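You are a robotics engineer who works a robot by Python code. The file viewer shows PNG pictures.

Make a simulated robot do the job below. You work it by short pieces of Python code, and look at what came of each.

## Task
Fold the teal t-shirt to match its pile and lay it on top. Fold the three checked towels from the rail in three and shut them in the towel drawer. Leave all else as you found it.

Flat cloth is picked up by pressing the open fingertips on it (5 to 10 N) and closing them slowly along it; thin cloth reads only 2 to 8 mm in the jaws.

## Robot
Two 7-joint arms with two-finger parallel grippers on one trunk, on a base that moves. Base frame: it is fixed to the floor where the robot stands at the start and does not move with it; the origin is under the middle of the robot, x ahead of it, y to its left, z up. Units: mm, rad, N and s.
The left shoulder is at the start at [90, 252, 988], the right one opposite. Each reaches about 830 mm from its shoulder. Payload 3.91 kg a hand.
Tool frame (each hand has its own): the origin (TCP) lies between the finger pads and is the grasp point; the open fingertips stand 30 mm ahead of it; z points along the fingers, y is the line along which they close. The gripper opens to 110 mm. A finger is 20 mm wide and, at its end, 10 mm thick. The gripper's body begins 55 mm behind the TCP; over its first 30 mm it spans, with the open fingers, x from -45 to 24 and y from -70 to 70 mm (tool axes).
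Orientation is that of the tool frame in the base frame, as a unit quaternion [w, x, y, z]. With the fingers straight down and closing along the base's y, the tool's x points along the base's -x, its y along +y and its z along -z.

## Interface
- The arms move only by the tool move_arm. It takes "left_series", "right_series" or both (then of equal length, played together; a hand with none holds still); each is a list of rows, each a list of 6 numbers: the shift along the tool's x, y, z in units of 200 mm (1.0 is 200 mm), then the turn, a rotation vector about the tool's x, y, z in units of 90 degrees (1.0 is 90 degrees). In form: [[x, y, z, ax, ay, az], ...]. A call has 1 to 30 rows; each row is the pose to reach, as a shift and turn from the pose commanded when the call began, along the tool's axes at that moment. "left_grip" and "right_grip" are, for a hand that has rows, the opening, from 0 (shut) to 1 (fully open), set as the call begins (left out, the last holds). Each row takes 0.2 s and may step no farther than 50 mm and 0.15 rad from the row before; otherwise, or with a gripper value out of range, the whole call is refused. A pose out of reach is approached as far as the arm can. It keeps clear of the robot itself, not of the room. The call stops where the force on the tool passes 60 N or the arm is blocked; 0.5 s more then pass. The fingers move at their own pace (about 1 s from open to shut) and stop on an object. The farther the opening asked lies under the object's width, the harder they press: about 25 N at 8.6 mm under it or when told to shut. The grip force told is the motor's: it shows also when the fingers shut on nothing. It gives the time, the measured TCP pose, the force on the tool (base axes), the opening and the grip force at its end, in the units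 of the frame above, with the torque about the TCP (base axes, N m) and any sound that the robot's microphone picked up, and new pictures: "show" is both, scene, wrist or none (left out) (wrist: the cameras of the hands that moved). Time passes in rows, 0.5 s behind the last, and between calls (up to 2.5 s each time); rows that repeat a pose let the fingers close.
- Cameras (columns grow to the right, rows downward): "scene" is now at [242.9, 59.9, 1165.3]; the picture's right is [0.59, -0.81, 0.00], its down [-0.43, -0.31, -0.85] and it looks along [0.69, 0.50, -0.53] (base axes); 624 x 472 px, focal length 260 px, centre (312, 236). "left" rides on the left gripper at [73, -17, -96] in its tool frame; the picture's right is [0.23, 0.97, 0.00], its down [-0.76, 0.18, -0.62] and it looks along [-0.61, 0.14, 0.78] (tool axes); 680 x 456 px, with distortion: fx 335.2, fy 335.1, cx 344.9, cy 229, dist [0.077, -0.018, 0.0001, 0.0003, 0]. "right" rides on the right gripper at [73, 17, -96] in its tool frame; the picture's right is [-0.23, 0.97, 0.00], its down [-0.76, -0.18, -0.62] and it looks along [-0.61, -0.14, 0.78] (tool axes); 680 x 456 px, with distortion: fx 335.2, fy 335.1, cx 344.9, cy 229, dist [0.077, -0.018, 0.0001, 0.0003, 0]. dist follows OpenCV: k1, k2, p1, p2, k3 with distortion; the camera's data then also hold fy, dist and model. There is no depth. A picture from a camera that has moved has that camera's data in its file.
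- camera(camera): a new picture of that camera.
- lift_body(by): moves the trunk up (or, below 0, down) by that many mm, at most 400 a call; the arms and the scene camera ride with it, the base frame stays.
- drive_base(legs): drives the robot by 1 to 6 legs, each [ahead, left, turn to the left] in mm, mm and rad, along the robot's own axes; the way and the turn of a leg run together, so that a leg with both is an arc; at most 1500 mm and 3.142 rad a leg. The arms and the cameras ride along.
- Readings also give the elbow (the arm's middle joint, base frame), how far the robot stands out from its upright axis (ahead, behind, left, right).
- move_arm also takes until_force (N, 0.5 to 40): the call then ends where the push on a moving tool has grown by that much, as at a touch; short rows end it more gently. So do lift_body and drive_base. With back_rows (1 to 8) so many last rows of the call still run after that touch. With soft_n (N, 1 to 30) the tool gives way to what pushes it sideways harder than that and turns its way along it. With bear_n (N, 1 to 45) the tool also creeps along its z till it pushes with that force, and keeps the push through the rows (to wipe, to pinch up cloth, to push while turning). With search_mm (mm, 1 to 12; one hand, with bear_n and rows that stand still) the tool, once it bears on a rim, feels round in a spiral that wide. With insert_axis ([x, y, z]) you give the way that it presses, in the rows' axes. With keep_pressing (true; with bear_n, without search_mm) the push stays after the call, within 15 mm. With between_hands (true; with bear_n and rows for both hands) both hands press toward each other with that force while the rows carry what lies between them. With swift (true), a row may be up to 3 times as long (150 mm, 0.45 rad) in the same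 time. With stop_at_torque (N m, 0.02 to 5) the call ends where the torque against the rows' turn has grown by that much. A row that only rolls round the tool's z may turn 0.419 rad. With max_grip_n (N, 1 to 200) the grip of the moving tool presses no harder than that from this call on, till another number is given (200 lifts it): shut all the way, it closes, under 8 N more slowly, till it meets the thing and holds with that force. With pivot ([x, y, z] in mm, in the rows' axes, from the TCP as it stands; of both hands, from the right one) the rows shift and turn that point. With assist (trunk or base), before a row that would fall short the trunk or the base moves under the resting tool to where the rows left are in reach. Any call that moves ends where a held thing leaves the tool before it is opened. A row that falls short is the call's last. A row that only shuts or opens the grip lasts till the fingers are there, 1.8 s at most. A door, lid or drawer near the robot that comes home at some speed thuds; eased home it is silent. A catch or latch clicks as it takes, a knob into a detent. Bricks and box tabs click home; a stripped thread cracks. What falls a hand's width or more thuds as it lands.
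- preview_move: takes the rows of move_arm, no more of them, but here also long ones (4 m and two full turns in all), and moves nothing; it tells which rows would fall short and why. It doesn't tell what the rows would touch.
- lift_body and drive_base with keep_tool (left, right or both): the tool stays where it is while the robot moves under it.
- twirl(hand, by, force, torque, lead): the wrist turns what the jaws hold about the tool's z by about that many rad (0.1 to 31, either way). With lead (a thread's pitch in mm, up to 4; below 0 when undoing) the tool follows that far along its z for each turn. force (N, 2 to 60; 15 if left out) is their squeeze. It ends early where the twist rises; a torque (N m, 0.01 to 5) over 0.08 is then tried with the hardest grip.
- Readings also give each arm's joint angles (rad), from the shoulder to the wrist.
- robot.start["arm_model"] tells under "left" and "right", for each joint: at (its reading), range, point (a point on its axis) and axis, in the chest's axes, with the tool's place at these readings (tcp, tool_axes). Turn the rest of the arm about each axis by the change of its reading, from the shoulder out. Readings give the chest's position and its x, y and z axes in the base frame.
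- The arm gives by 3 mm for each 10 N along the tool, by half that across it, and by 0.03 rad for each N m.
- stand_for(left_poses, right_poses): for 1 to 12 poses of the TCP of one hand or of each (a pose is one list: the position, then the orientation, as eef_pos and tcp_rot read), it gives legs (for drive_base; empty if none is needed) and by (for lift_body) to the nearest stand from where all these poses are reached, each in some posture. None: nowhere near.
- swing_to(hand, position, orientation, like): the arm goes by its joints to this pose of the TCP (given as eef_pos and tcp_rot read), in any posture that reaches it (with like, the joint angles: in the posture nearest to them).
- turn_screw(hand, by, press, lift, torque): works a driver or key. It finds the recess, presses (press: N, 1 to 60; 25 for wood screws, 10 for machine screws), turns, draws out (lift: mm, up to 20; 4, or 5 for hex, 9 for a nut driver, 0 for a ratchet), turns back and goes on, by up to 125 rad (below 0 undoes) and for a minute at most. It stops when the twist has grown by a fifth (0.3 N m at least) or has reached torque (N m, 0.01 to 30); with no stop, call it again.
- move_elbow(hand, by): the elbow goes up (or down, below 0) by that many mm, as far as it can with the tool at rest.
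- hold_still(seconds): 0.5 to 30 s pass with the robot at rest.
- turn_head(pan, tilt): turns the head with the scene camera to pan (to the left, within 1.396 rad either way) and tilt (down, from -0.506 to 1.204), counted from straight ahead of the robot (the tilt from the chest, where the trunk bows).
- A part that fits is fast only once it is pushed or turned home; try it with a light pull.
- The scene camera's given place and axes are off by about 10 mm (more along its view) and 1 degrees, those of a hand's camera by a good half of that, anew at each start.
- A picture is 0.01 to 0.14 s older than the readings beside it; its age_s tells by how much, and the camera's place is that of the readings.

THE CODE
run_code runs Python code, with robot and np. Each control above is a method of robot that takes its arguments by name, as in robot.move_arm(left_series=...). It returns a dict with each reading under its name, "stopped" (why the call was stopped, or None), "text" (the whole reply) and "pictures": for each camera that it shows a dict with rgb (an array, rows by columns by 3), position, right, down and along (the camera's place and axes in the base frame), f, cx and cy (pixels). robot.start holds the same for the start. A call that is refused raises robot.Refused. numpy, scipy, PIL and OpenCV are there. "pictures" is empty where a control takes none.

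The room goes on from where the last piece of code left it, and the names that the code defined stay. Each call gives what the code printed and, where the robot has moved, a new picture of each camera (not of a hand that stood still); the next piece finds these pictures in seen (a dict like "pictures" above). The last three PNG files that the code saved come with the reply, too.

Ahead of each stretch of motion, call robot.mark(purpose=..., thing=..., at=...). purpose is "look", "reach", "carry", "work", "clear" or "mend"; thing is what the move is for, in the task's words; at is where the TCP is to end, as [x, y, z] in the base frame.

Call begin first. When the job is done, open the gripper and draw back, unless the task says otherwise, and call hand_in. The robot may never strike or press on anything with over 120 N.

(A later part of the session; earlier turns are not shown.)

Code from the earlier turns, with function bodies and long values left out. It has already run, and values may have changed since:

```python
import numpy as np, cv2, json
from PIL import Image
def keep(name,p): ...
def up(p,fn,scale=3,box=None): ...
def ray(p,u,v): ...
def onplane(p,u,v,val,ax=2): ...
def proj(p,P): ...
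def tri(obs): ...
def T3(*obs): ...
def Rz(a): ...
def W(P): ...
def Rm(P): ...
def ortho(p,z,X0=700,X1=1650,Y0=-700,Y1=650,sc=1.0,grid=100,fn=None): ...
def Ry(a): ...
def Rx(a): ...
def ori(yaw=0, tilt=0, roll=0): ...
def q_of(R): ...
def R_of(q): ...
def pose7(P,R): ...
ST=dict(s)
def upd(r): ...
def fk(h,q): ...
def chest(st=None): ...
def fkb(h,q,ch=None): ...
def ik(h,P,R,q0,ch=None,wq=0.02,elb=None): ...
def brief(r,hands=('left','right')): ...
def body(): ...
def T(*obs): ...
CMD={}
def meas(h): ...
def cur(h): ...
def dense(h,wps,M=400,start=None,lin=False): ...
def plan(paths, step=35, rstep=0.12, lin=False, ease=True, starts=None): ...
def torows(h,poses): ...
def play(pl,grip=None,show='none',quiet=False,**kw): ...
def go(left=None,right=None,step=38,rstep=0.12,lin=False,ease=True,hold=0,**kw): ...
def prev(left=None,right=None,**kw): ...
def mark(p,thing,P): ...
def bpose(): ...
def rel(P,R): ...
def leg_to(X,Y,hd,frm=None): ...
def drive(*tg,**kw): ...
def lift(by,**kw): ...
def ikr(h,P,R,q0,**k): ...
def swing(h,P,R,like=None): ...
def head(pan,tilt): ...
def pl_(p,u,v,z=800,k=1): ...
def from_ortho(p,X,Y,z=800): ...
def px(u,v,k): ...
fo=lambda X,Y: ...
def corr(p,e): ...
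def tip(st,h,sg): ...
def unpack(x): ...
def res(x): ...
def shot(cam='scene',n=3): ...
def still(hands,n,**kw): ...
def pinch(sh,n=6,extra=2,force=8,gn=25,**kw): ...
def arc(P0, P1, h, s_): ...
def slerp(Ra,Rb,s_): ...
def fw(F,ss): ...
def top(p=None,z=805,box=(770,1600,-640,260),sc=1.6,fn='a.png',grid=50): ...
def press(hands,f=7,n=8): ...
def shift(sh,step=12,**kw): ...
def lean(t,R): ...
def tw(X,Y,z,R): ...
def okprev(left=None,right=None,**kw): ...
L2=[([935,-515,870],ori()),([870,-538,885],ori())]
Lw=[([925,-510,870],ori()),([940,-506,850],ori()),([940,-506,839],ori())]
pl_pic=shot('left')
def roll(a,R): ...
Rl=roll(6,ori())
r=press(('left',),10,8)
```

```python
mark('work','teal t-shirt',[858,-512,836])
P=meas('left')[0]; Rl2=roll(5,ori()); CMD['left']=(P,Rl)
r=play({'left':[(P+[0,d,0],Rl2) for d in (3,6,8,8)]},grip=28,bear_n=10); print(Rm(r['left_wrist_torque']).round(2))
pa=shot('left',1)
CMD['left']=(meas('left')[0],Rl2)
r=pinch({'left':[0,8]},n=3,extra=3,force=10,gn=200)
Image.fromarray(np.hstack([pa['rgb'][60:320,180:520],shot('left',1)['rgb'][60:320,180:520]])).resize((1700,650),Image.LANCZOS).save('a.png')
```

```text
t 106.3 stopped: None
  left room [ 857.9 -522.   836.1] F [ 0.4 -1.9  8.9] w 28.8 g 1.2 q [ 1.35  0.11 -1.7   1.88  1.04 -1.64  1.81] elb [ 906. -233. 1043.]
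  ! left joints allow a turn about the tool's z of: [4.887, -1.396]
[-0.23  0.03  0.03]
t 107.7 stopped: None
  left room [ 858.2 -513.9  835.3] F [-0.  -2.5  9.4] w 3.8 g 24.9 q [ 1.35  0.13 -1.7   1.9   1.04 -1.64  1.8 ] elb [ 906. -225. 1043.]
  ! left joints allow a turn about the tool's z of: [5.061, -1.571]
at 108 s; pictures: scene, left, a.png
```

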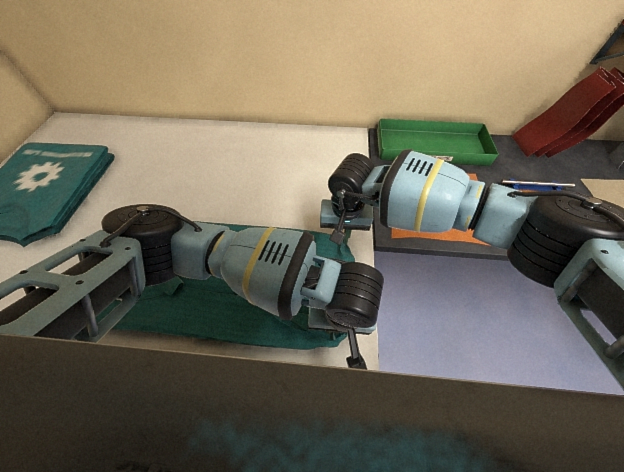

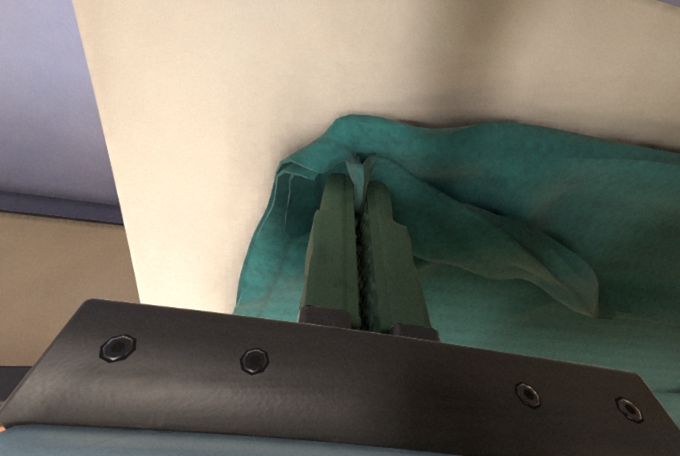

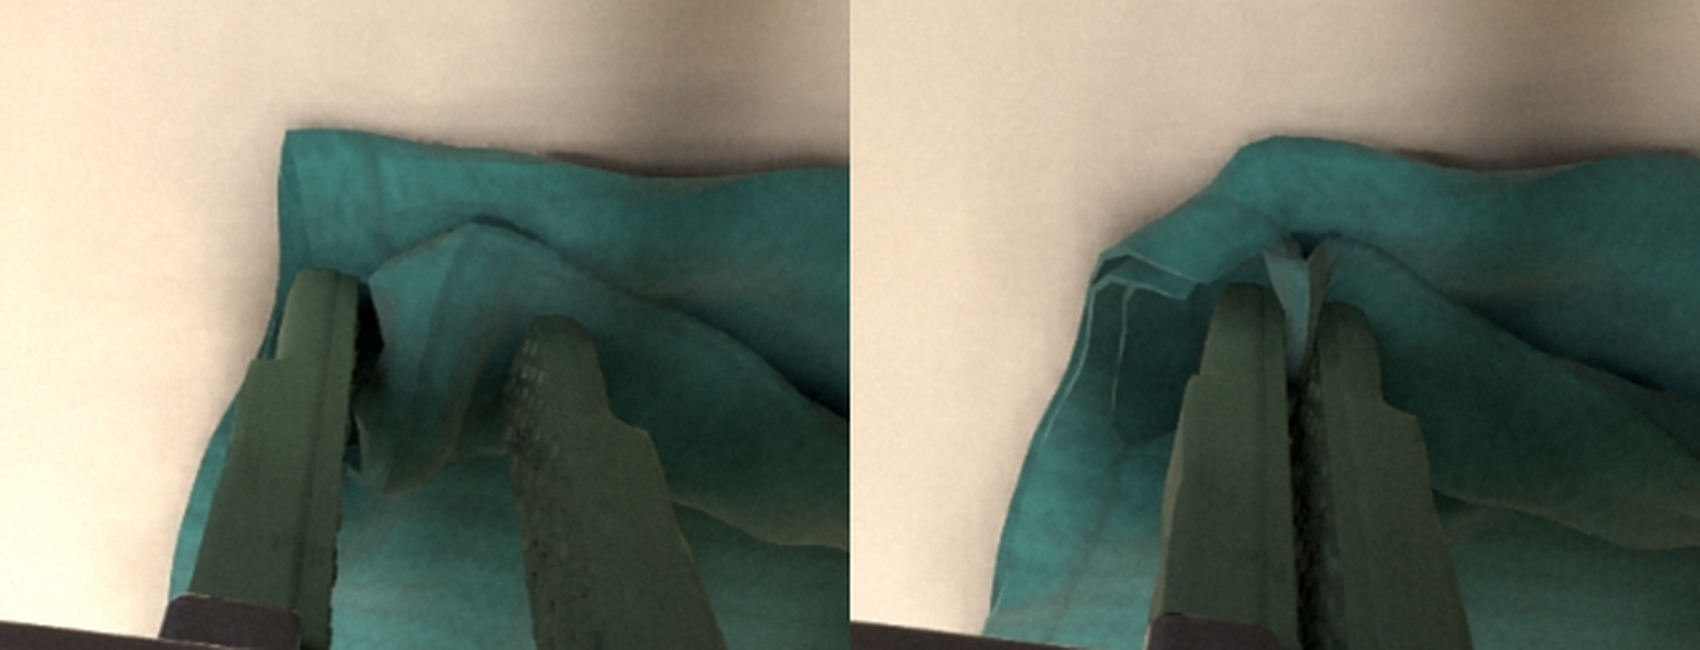

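```python
mark('mend','teal t-shirt',[858,-524,836])
P=meas('left')[0]; CMD['left']=(P,Rl2)
r=play({'left':[(P+[0,-3*i,0.3],Rl2) for i in (1,2,3,4,4)]},grip=54,quiet=True)
def cop(h):
    # centre of pressure along the closing axis, relative to the middle of the fingertips
    F=Rm(ST[h+'_contact_force']);Tq=Rm(ST[h+'_wrist_torque'])*1000;R=meas(h)[1]
    Tt=Tq-np.cross(30*R[:,2],F); return float(Tt@R[:,0]/(F@R[:,2])),float(F[2])
P=meas('left')[0]; Rl3=roll(3,ori())
r=play({'left':[(P+[0,1,0],Rl3)]*5},bear_n=12); print(cop('left'))
up(shot('left',1),'a.png',3,(150,30,600,300))
```

```text
t 110.2 stopped: None
  left room [ 858.2 -522.5  835.8] F [-0.5  0.5 11.3] w 53.5 g 0.1 q [ 1.34  0.13 -1.69  1.89  1.02 -1.61  1.8 ] elb [ 905. -225. 1041.]
  ! left joints allow a turn about the tool's z of: [5.061, -1.571]
(-20.973044098935546, 11.3)
at 110 s; pictures: scene, left, a.png
```

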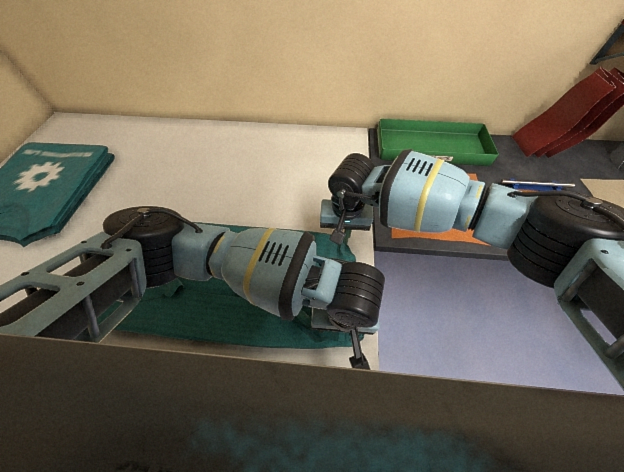

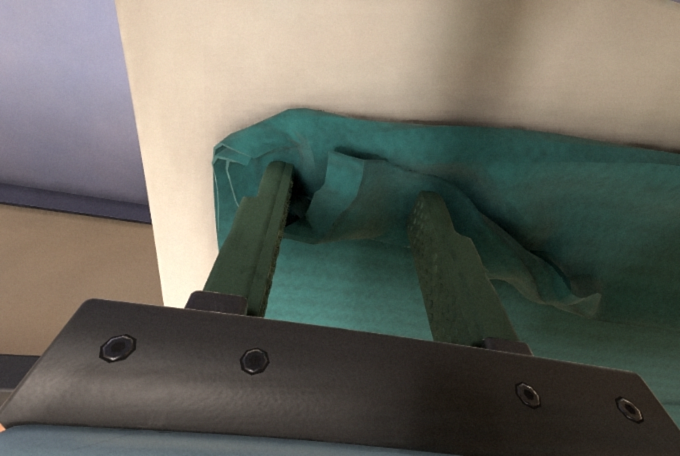

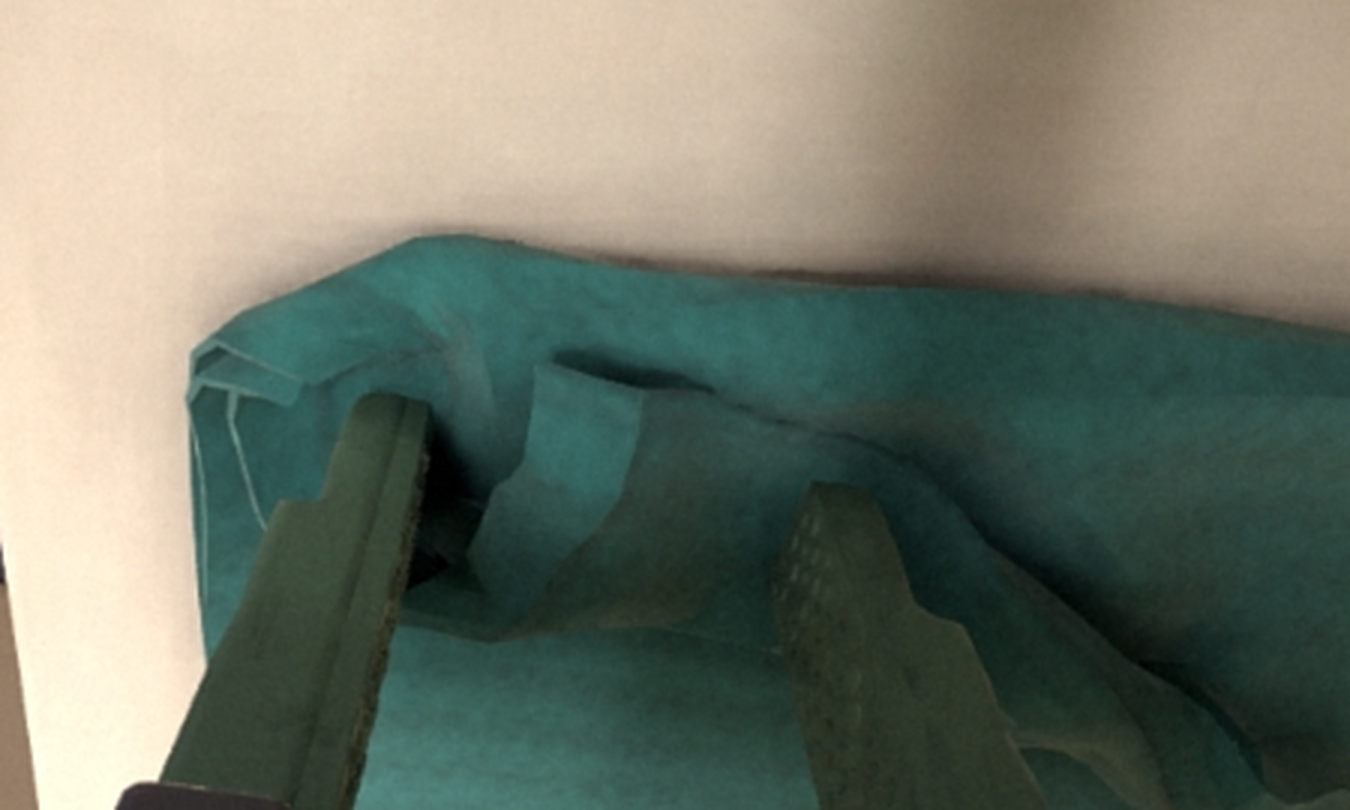

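```python
phi=1.2
P=meas('left')[0]; CMD['left']=(P,Rl3)
r=play({'left':[(P,roll(phi,ori()))]*3},bear_n=12,quiet=True); print(cop('left'),meas('left')[0])
ims=[]
mark('work','teal t-shirt',[858,-505,836])
def stepclose(h,w,dy,phi,f=12):
    P=meas(h)[0]; R=roll(phi,ori()); CMD[h]=(P,CMD[h][1])
    r=play({h:[(P+[0,dy*k,0],R) for k in (0.5,1,1)]},grip=w,bear_n=f,quiet=True); print(w,phi,cop(h),meas(h)[0].round(1),r[h+'_width'],r[h+'_grip_force'])
    return shot(h,1)['rgb'][60:320,180:520]
c=cop('left')[0]; phi+=np.clip(c/15,-1.5,1.5)
ims.append(stepclose('left',40,5,phi))
c=cop('left')[0]; phi+=np.clip(c/12,-1.5,1.5)
ims.append(stepclose('left',28,5,phi))
Image.fromarray(np.hstack(ims)).resize((1700,650),Image.LANCZOS).save('a.png')
```

```text
(-0.39251892542017075, 11.8) [ 858.71820688 -521.66889995  835.1       ]
40 1.1738320716386552 (-0.31598088936688296, 11.8) [ 858.2 -518.2  835.1] 40.3 1.2
28 1.1475003308580816 (4.506222951660463, 11.8) [ 858.2 -513.5  835.1] 26.6 1.4
at 113 s; pictures: scene, left, a.png
```

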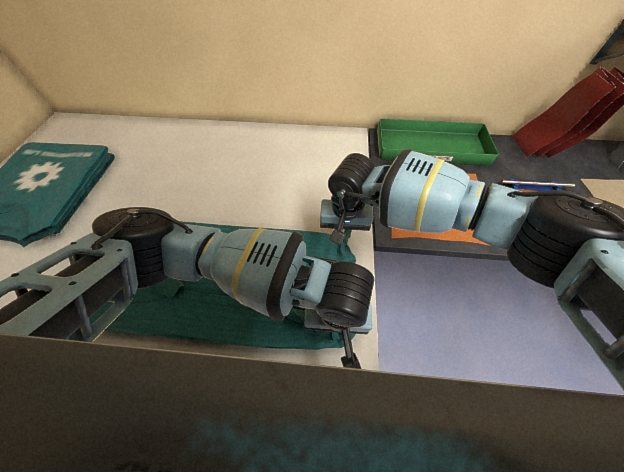

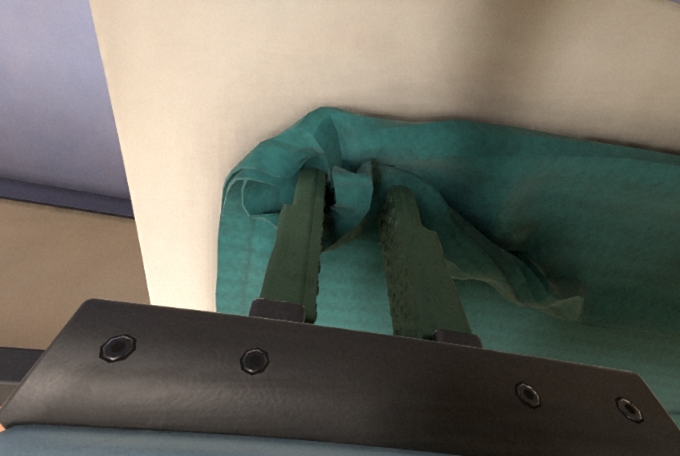

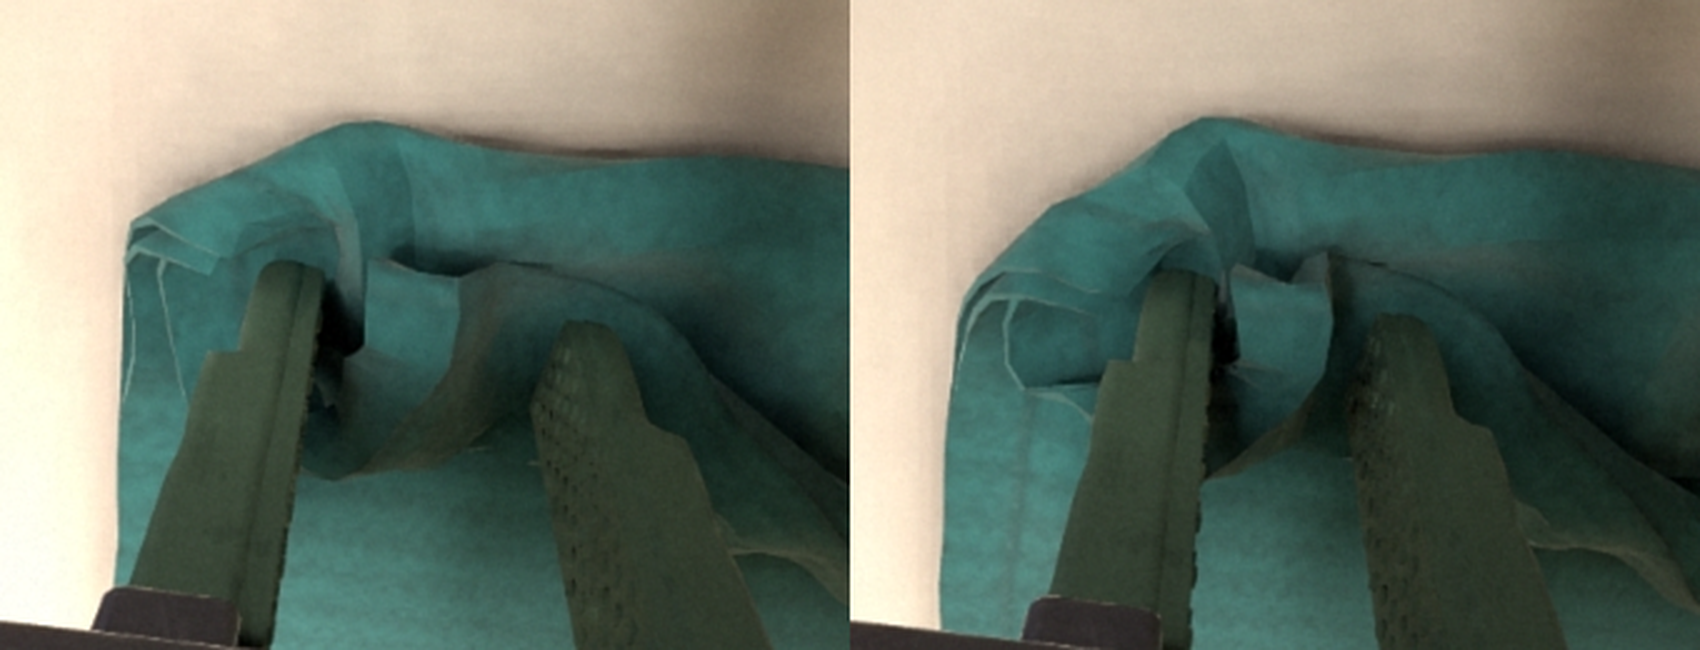

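```python
CMD['left']=(meas('left')[0],roll(phi,ori()))
r=pinch({'left':[0,6]},n=3,extra=3,force=12,gn=200)
up(shot('left',1),'a.png',3,(150,30,600,300))
```

```text
t 114.1 stopped: None
  left room [ 858.1 -506.8  835.2] F [ 0.5 -1.9 11.6] w 4.9 g 25.0 q [ 1.33  0.2  -1.68  1.95  1.   -1.59  1.8 ] elb [ 902. -204. 1039.]
  ! left joints allow a turn about the tool's z of: [5.061, -1.571]
at 114 s; pictures: scene, left, a.png
```

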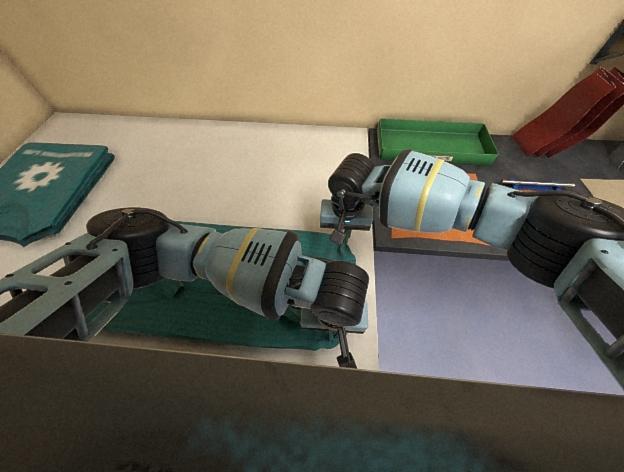

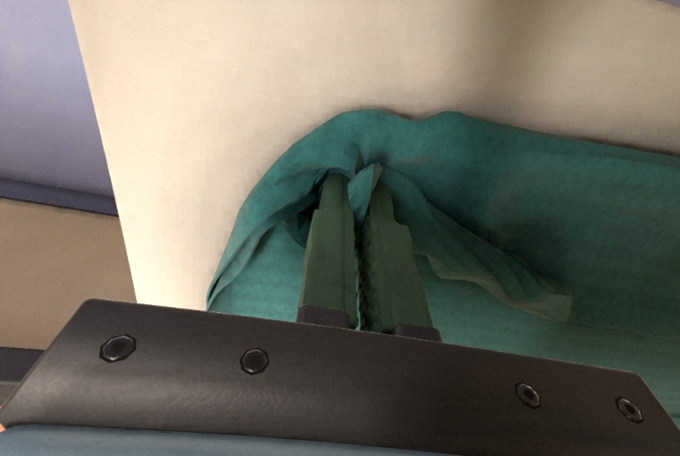

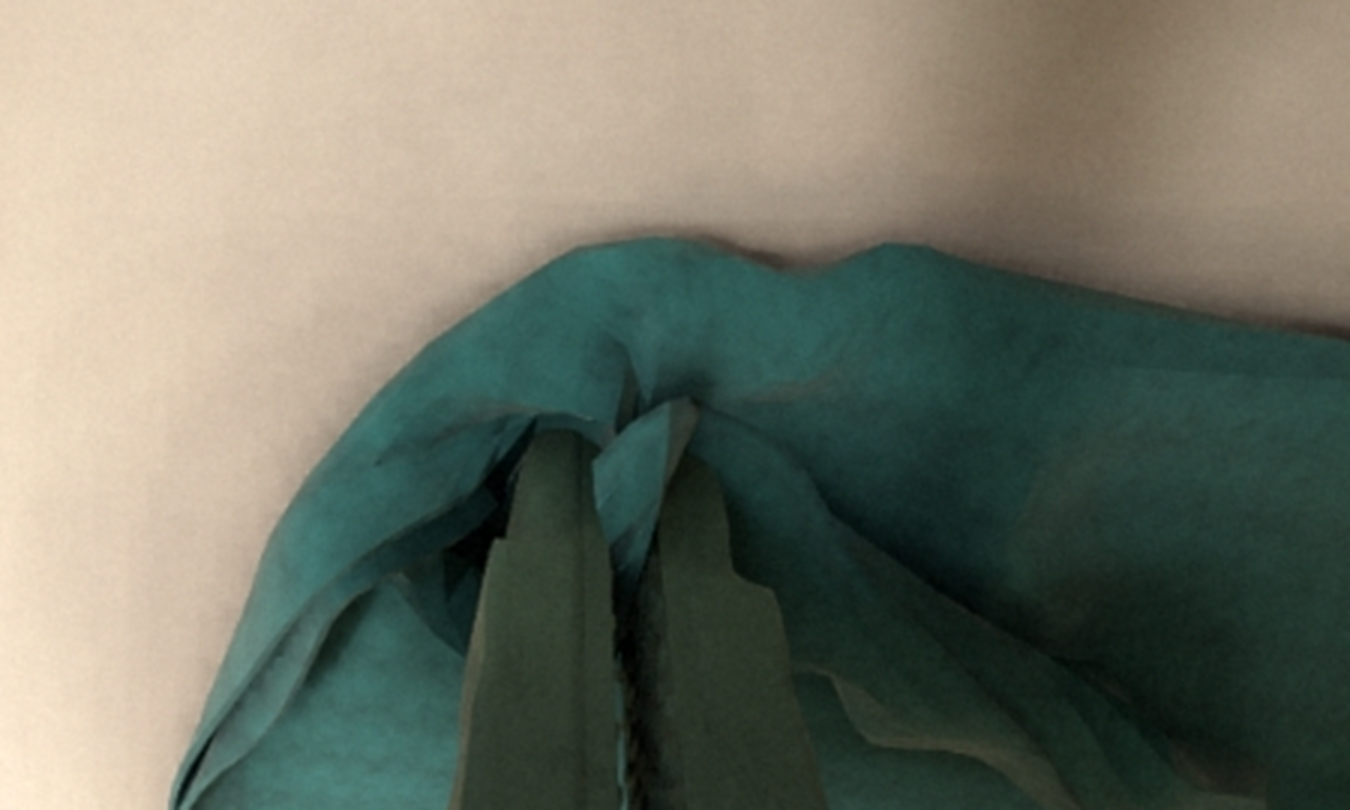

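```python
mark('mend','teal t-shirt',[848,-535,838])
PL=meas('left')[0];PR=meas('right')[0]; CMD['left']=(PL,roll(phi,ori())); CMD['right']=(PR,ori())
pl={'left':[(PL+[-1.5*i,-5*i,0.8],ori()) for i in (1,2,3,4,5,5)],'right':[(PR+[0,-3.6*i,0.6],ori()) for i in (1,2,3,4,5,5)]}
r=play(pl,grip={'left':50,'right':44},quiet=True)
mark('clear','teal t-shirt',[860,-480,920])
Lw=[([851,-532,870],ori()),([865,-470,925],ori())]; Rw=[([1083,-540,870],ori()),([1090,-560,925],ori())]
r=go(left=Lw,right=Rw,step=28)
ortho(shot('left'),805,790,1000,-620,-360,sc=4,grid=20,fn='a.png'); ortho(shot('right'),805,950,1160,-620,-360,sc=4,grid=20,fn='b.png');
```

```text
t 117.1 stopped: None
  left room [ 866.2 -468.6  920.3] F [-0.4 -0.2 -0.2] w 50.3 g 0.1 q [ 1.44  0.31 -1.54  2.17  1.17 -1.72  1.83] elb [ 916. -166. 1077.]
  right room [1088.4 -559.6  922.3] F [-0.4  0.1 -0.5] w 44.2 g 0.1 q [ 1.65  0.33 -1.55  1.46 -1.78  1.5  -2.01] elb [ 931. -823. 1141.]
  ! left joints allow a turn about the tool's z of: [4.887, -1.222]
  ! right joints allow a turn about the tool's z of: [5.236, -0.873]
at 117 s; pictures: scene, right, left, a.png, b.png
```

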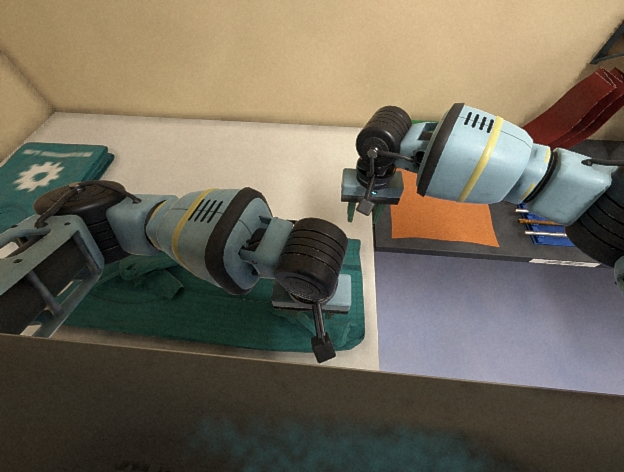

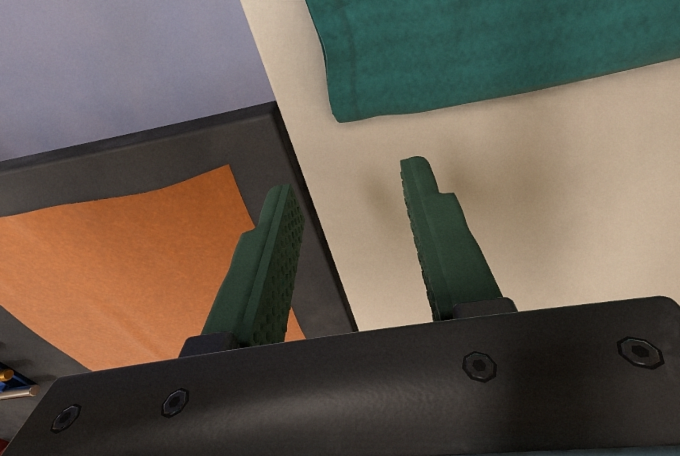

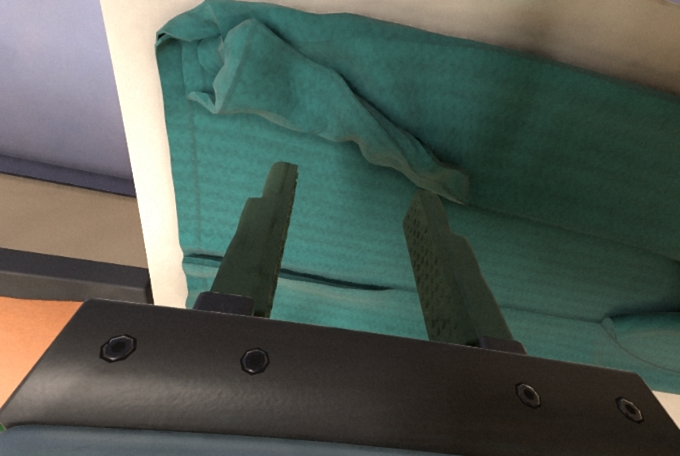

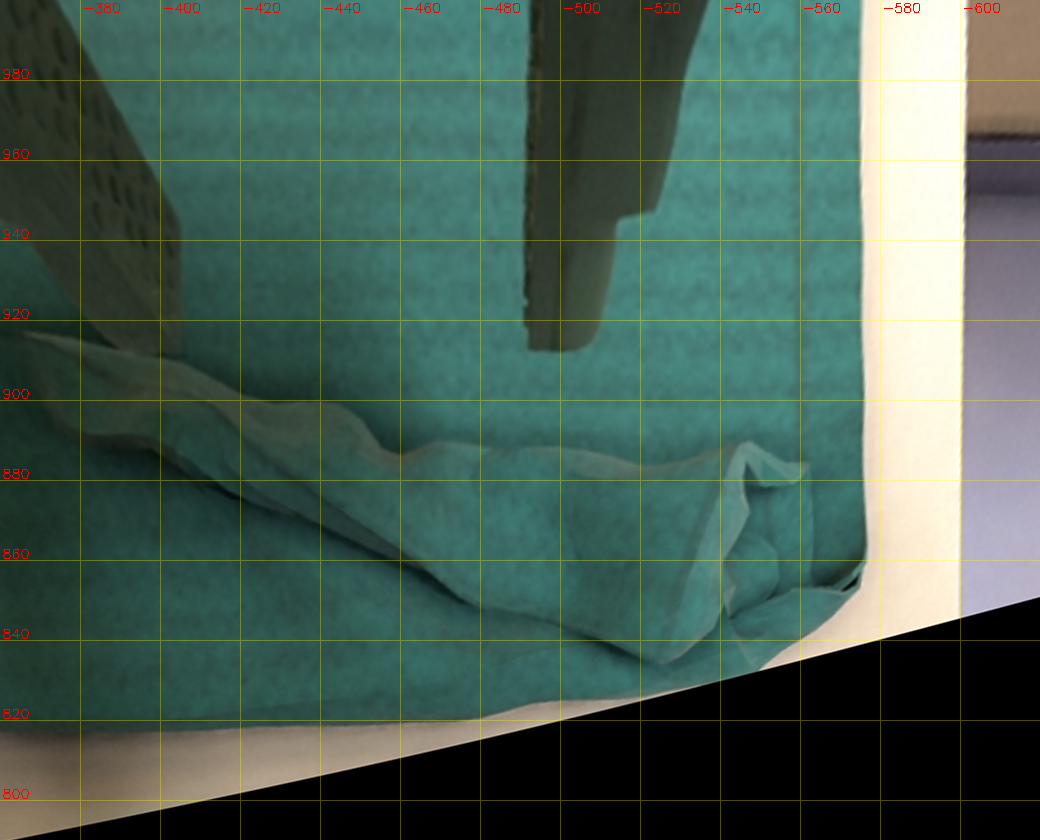

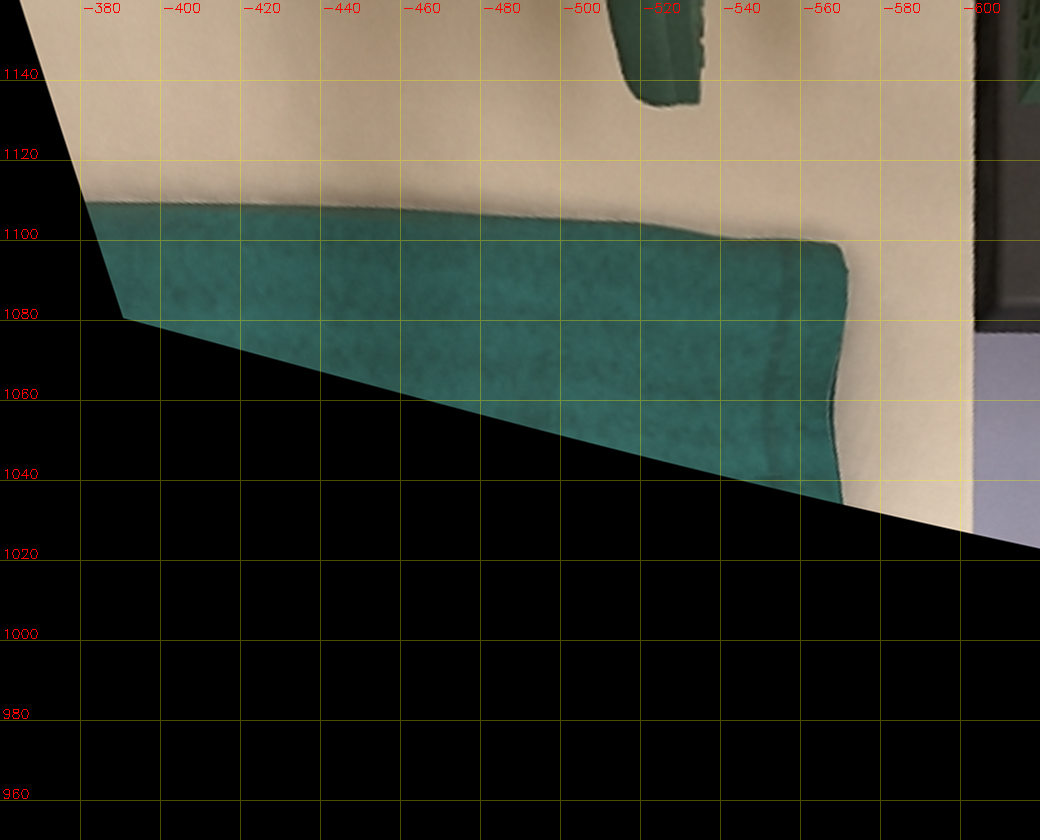

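```python
mark('reach','teal t-shirt',[870,75,850])
r=drive((585,-45,0))
Lw=[([868,50,895],ori()),([868,76,862],ori())]; Rw=[([1088,20,915],ori()),([1088,70,862],ori())]
okprev(left=Lw,right=Rw)
r=go(left=Lw,right=Rw,grip=56)
a=ortho(shot('left'),805,790,990,-20,180,sc=4,grid=20); b=ortho(shot('right'),805,980,1180,-20,180,sc=4,grid=20)
Image.fromarray(np.hstack([a,b])).save('a.png')
```

```text
t 121.3 stopped: None
  left room [869.  -28.1 920. ] F [0.2 0.4 0.1] w 50.3 g 0.1 q [ 1.44  0.31 -1.54  2.17  1.17 -1.72  1.83] elb [ 917.  274. 1077.]
  right room [1093.3 -117.   921.7] F [-0.5  0.2 -0.1] w 44.2 g 0.0 q [ 1.65  0.33 -1.55  1.46 -1.78  1.5  -2.01] elb [ 938. -383. 1141.]
base room [582. -51.   0.] 0.001 chest [ 602.  -50. 1220.] pitch 17.4 out [560.0, 280.0, 390.0, 400.0] [-469.0, 46.0] [0.098, 1.0]
t 123.8 stopped: None
  left room [866.9  75.4 862.8] F [-0.1  0.3  0.2] w 56.3 g 0.0 q [ 1.35  0.67 -1.63  2.29  1.01 -1.56  1.64] elb [ 862.  384. 1072.]
  right room [1088.3   70.2  862.8] F [-0.5  0.  -0.4] w 56.2 g 0.0 q [ 1.56 -0.29 -1.6   0.74 -1.82  1.38 -2.08] elb [ 916. -179. 1116.]
  ! left joints allow a turn about the tool's z of: [5.061, -1.745]
  ! right joints allow a turn about the tool's z of: [5.061, -0.873]
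at 124 s; pictures: scene, right, left, a.png
```

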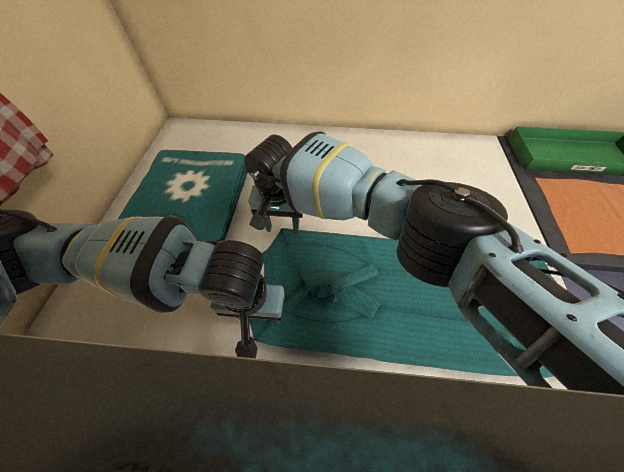

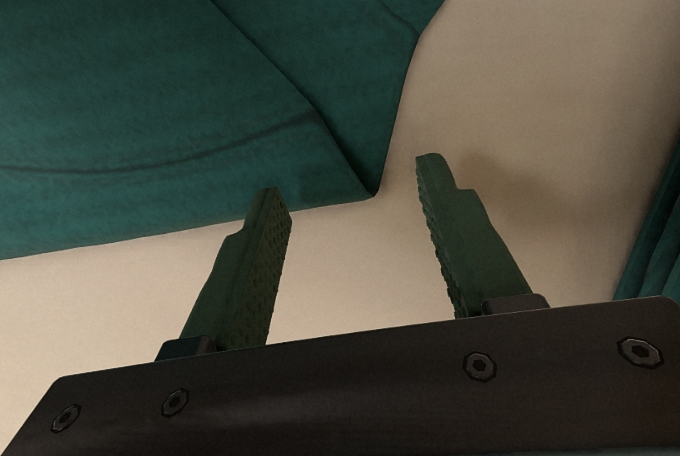

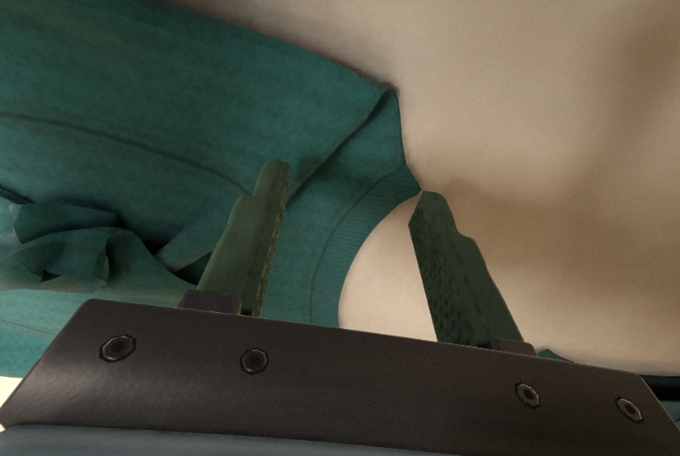

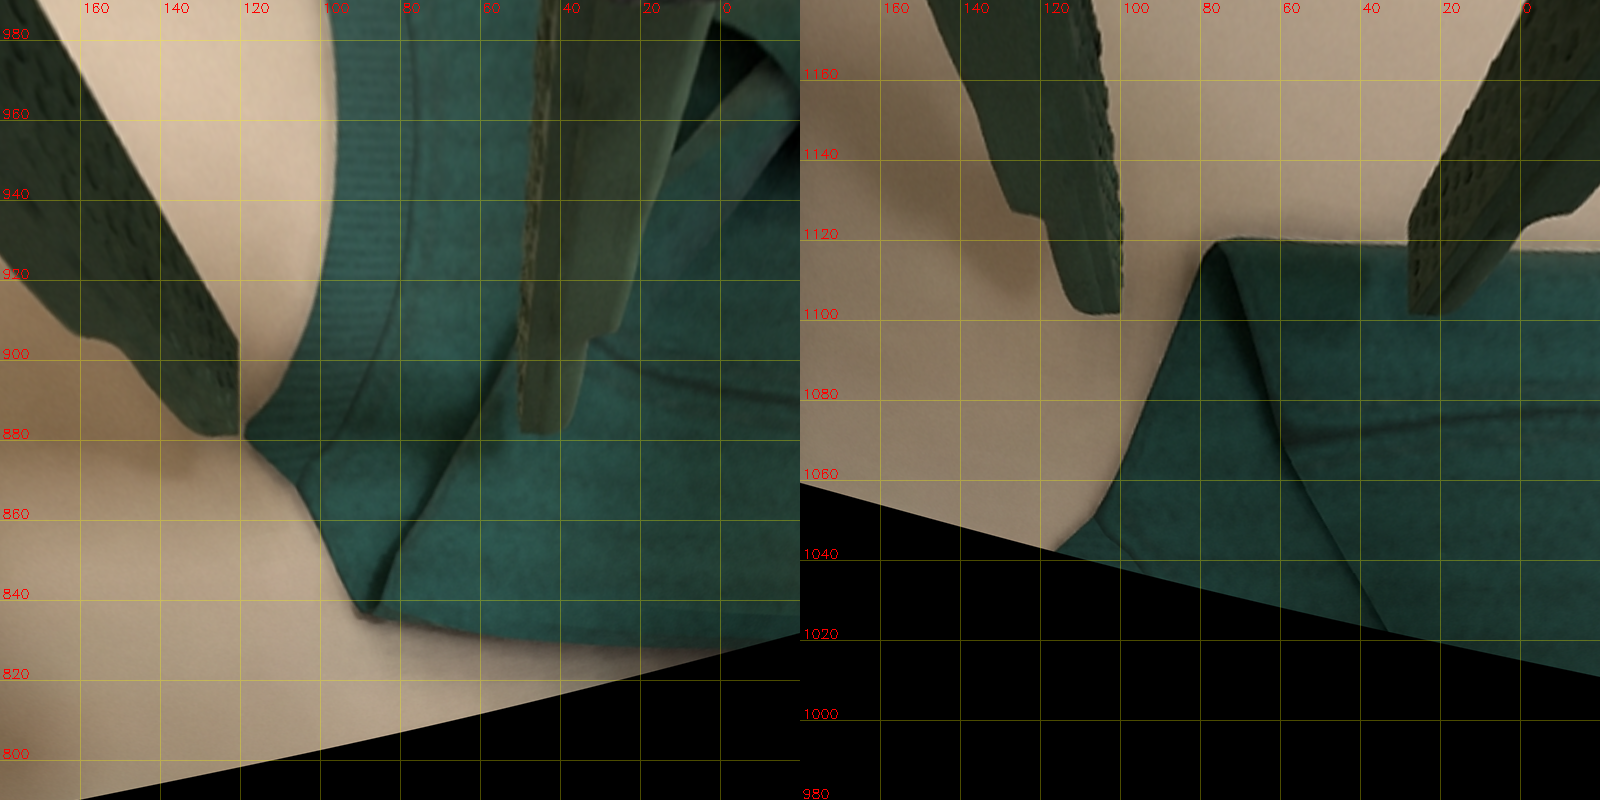

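```python
Rr=roll(-1.0,ori())
r=go(left=[tw(872,71,811,Rr)],right=[tw(1078,59,811,Rr)],step=14,quiet=True)
r=press(('left','right'),8,8); print(cop('left'),cop('right'))
```

```text
t 126.5 stopped: None
  left room [871.4  70.5 833.1] F [0.6 2.1 8.4] w 56.0 g 0.1 q [ 1.3   0.66 -1.65  2.22  0.94 -1.49  1.6 ] elb [ 855.  381. 1058.]
  right room [1078.2   59.9  831.6] F [-0.3 -1.2  8.2] w 56.2 g 0.6 q [ 1.51 -0.28 -1.65  0.76 -1.85  1.36 -2.06] elb [ 912. -183. 1100.]
  ! left joints allow a turn about the tool's z of: [5.061, -1.92]
  ! right joints allow a turn about the tool's z of: [5.061, -0.873]
(-31.123282296227217, 8.4) (-13.640005025711453, 8.2)
at 127 s; pictures: scene, right, left
```

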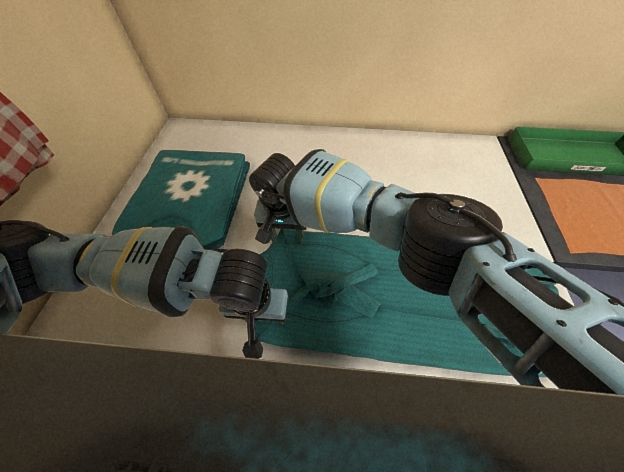

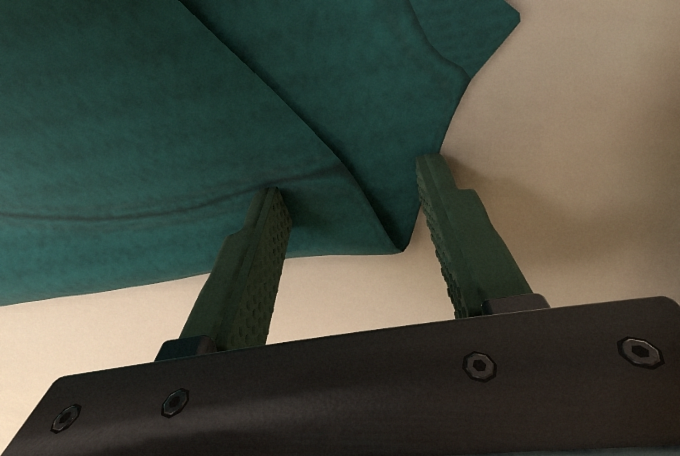

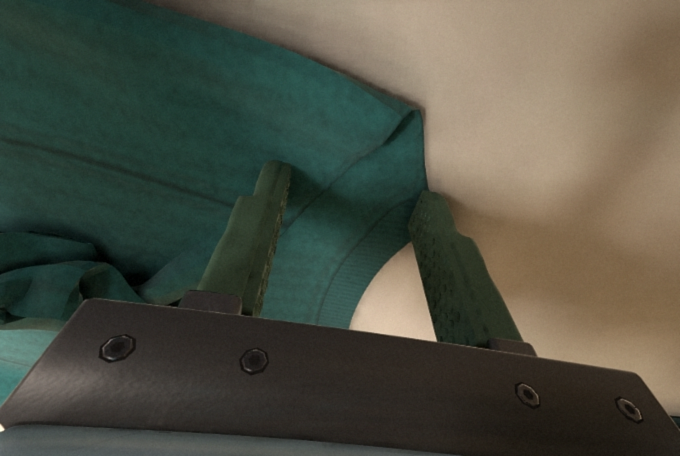

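```python
def tipof(h):
    P,R=meas(h); return P+30*R[:,2]
def rollstep(spec,w,f=9,n=3,**kw):
    pl={}
    for h,(d,R) in spec.items():
        T0=tipof(h); Pm=meas(h)[0]; Rc=CMD[h][1]; CMD[h]=(Pm,Rc); pl[h]=[]
        for i in range(n):
            k=min(1,(i+1)/2); Ri=slerp(Rc,R,k); pl[h].append((Pm+30*Rc[:,2]+np.r_[d,0]*k-30*Ri[:,2],Ri))
    r=play(pl,grip=w,bear_n=f,quiet=True,**kw)
    for h in spec:
        CMD[h]=(meas(h)[0],spec[h][1]); print(h,'cop %.1f F %.1f'%cop(h),meas(h)[0].round(1),'w',r[h+'_width'],'g',r[h+'_grip_force'],r['stopped'])
    return r
def two(fn='a.png',box=(slice(40,330),slice(150,560))):
    Image.fromarray(np.hstack([shot(h,1)['rgb'][box] for h in('left','right')])).resize((1804,638),Image.LANCZOS).save(fn)
mark('work','teal t-shirt',[872,48,832])
rollstep({'left':([0,0],roll(-3.3,ori())),'right':([0,0],roll(-2.1,ori()))},None)
rollstep({'left':([0,-11],roll(-4.8,ori())),'right':([0,-11],roll(-3.2,ori()))},32)
two()
```

```text
left cop 24.0 F 8.3 [871.3  71.5 833.1] w 56.2 g 0.0 None
right cop 6.9 F 9.0 [1078.3   60.2  831.5] w 56.2 g 0.1 None
left cop 7.7 F 9.3 [872.   61.6 833.2] w 31.7 g 1.8 None
right cop -10.4 F 8.9 [1077.9   50.2  831.7] w 30.5 g 0.7 None
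at 129 s; pictures: scene, right, left, a.png
```

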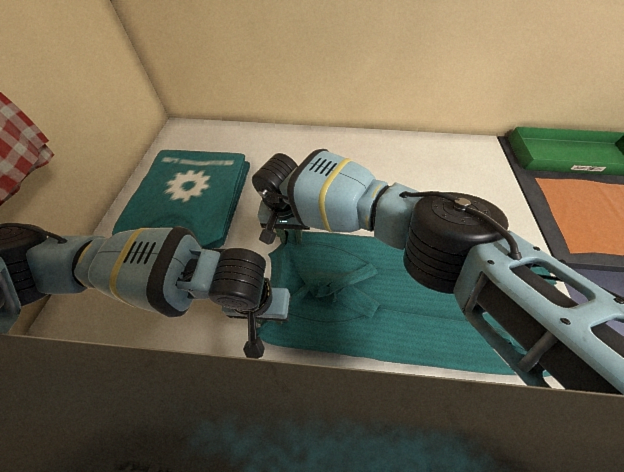

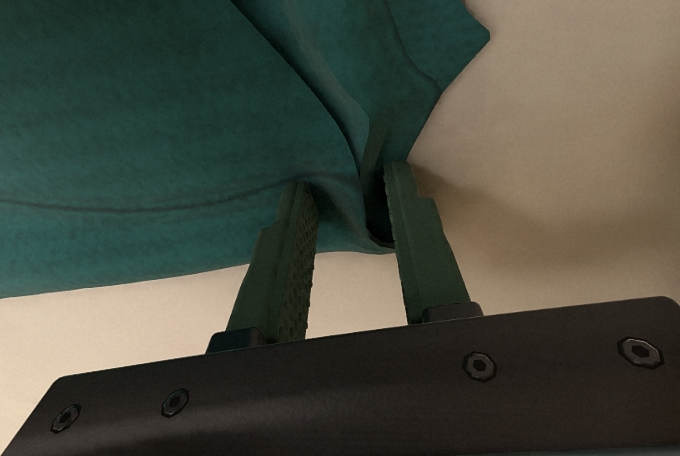

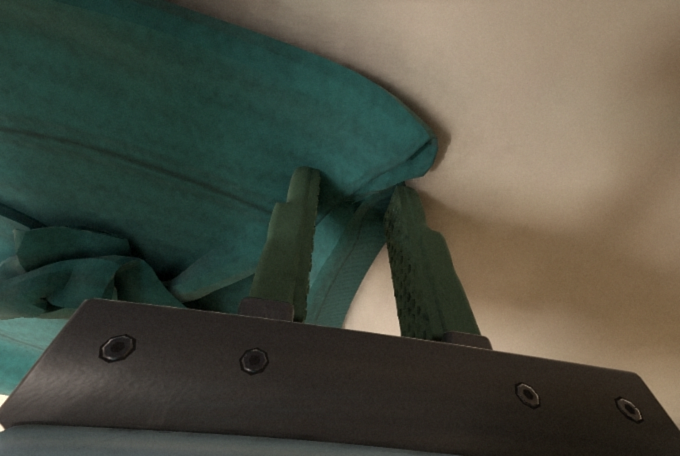

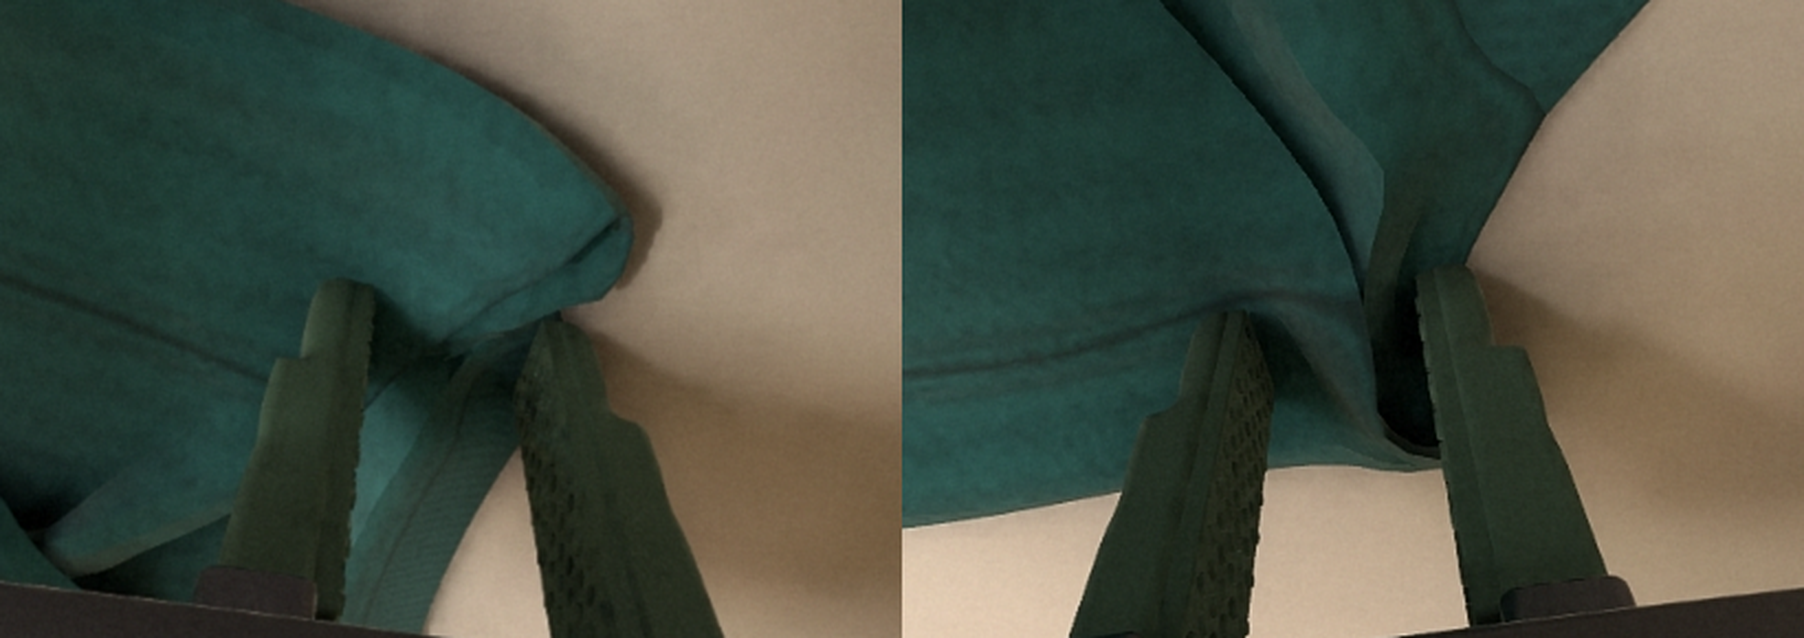

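```python
rollstep({'left':([0,-9],roll(-5.0,ori())),'right':([0,-11],roll(-5.5,ori()))},0,n=5)
two()
```

```text
left cop -13.3 F 7.0 [871.5  52.7 834.1] w 8.3 g 8.3 None
right cop -0.1 F 8.4 [1077.    41.5  831.7] w 7.9 g 12.2 None
at 130 s; pictures: scene, right, left, a.png
```

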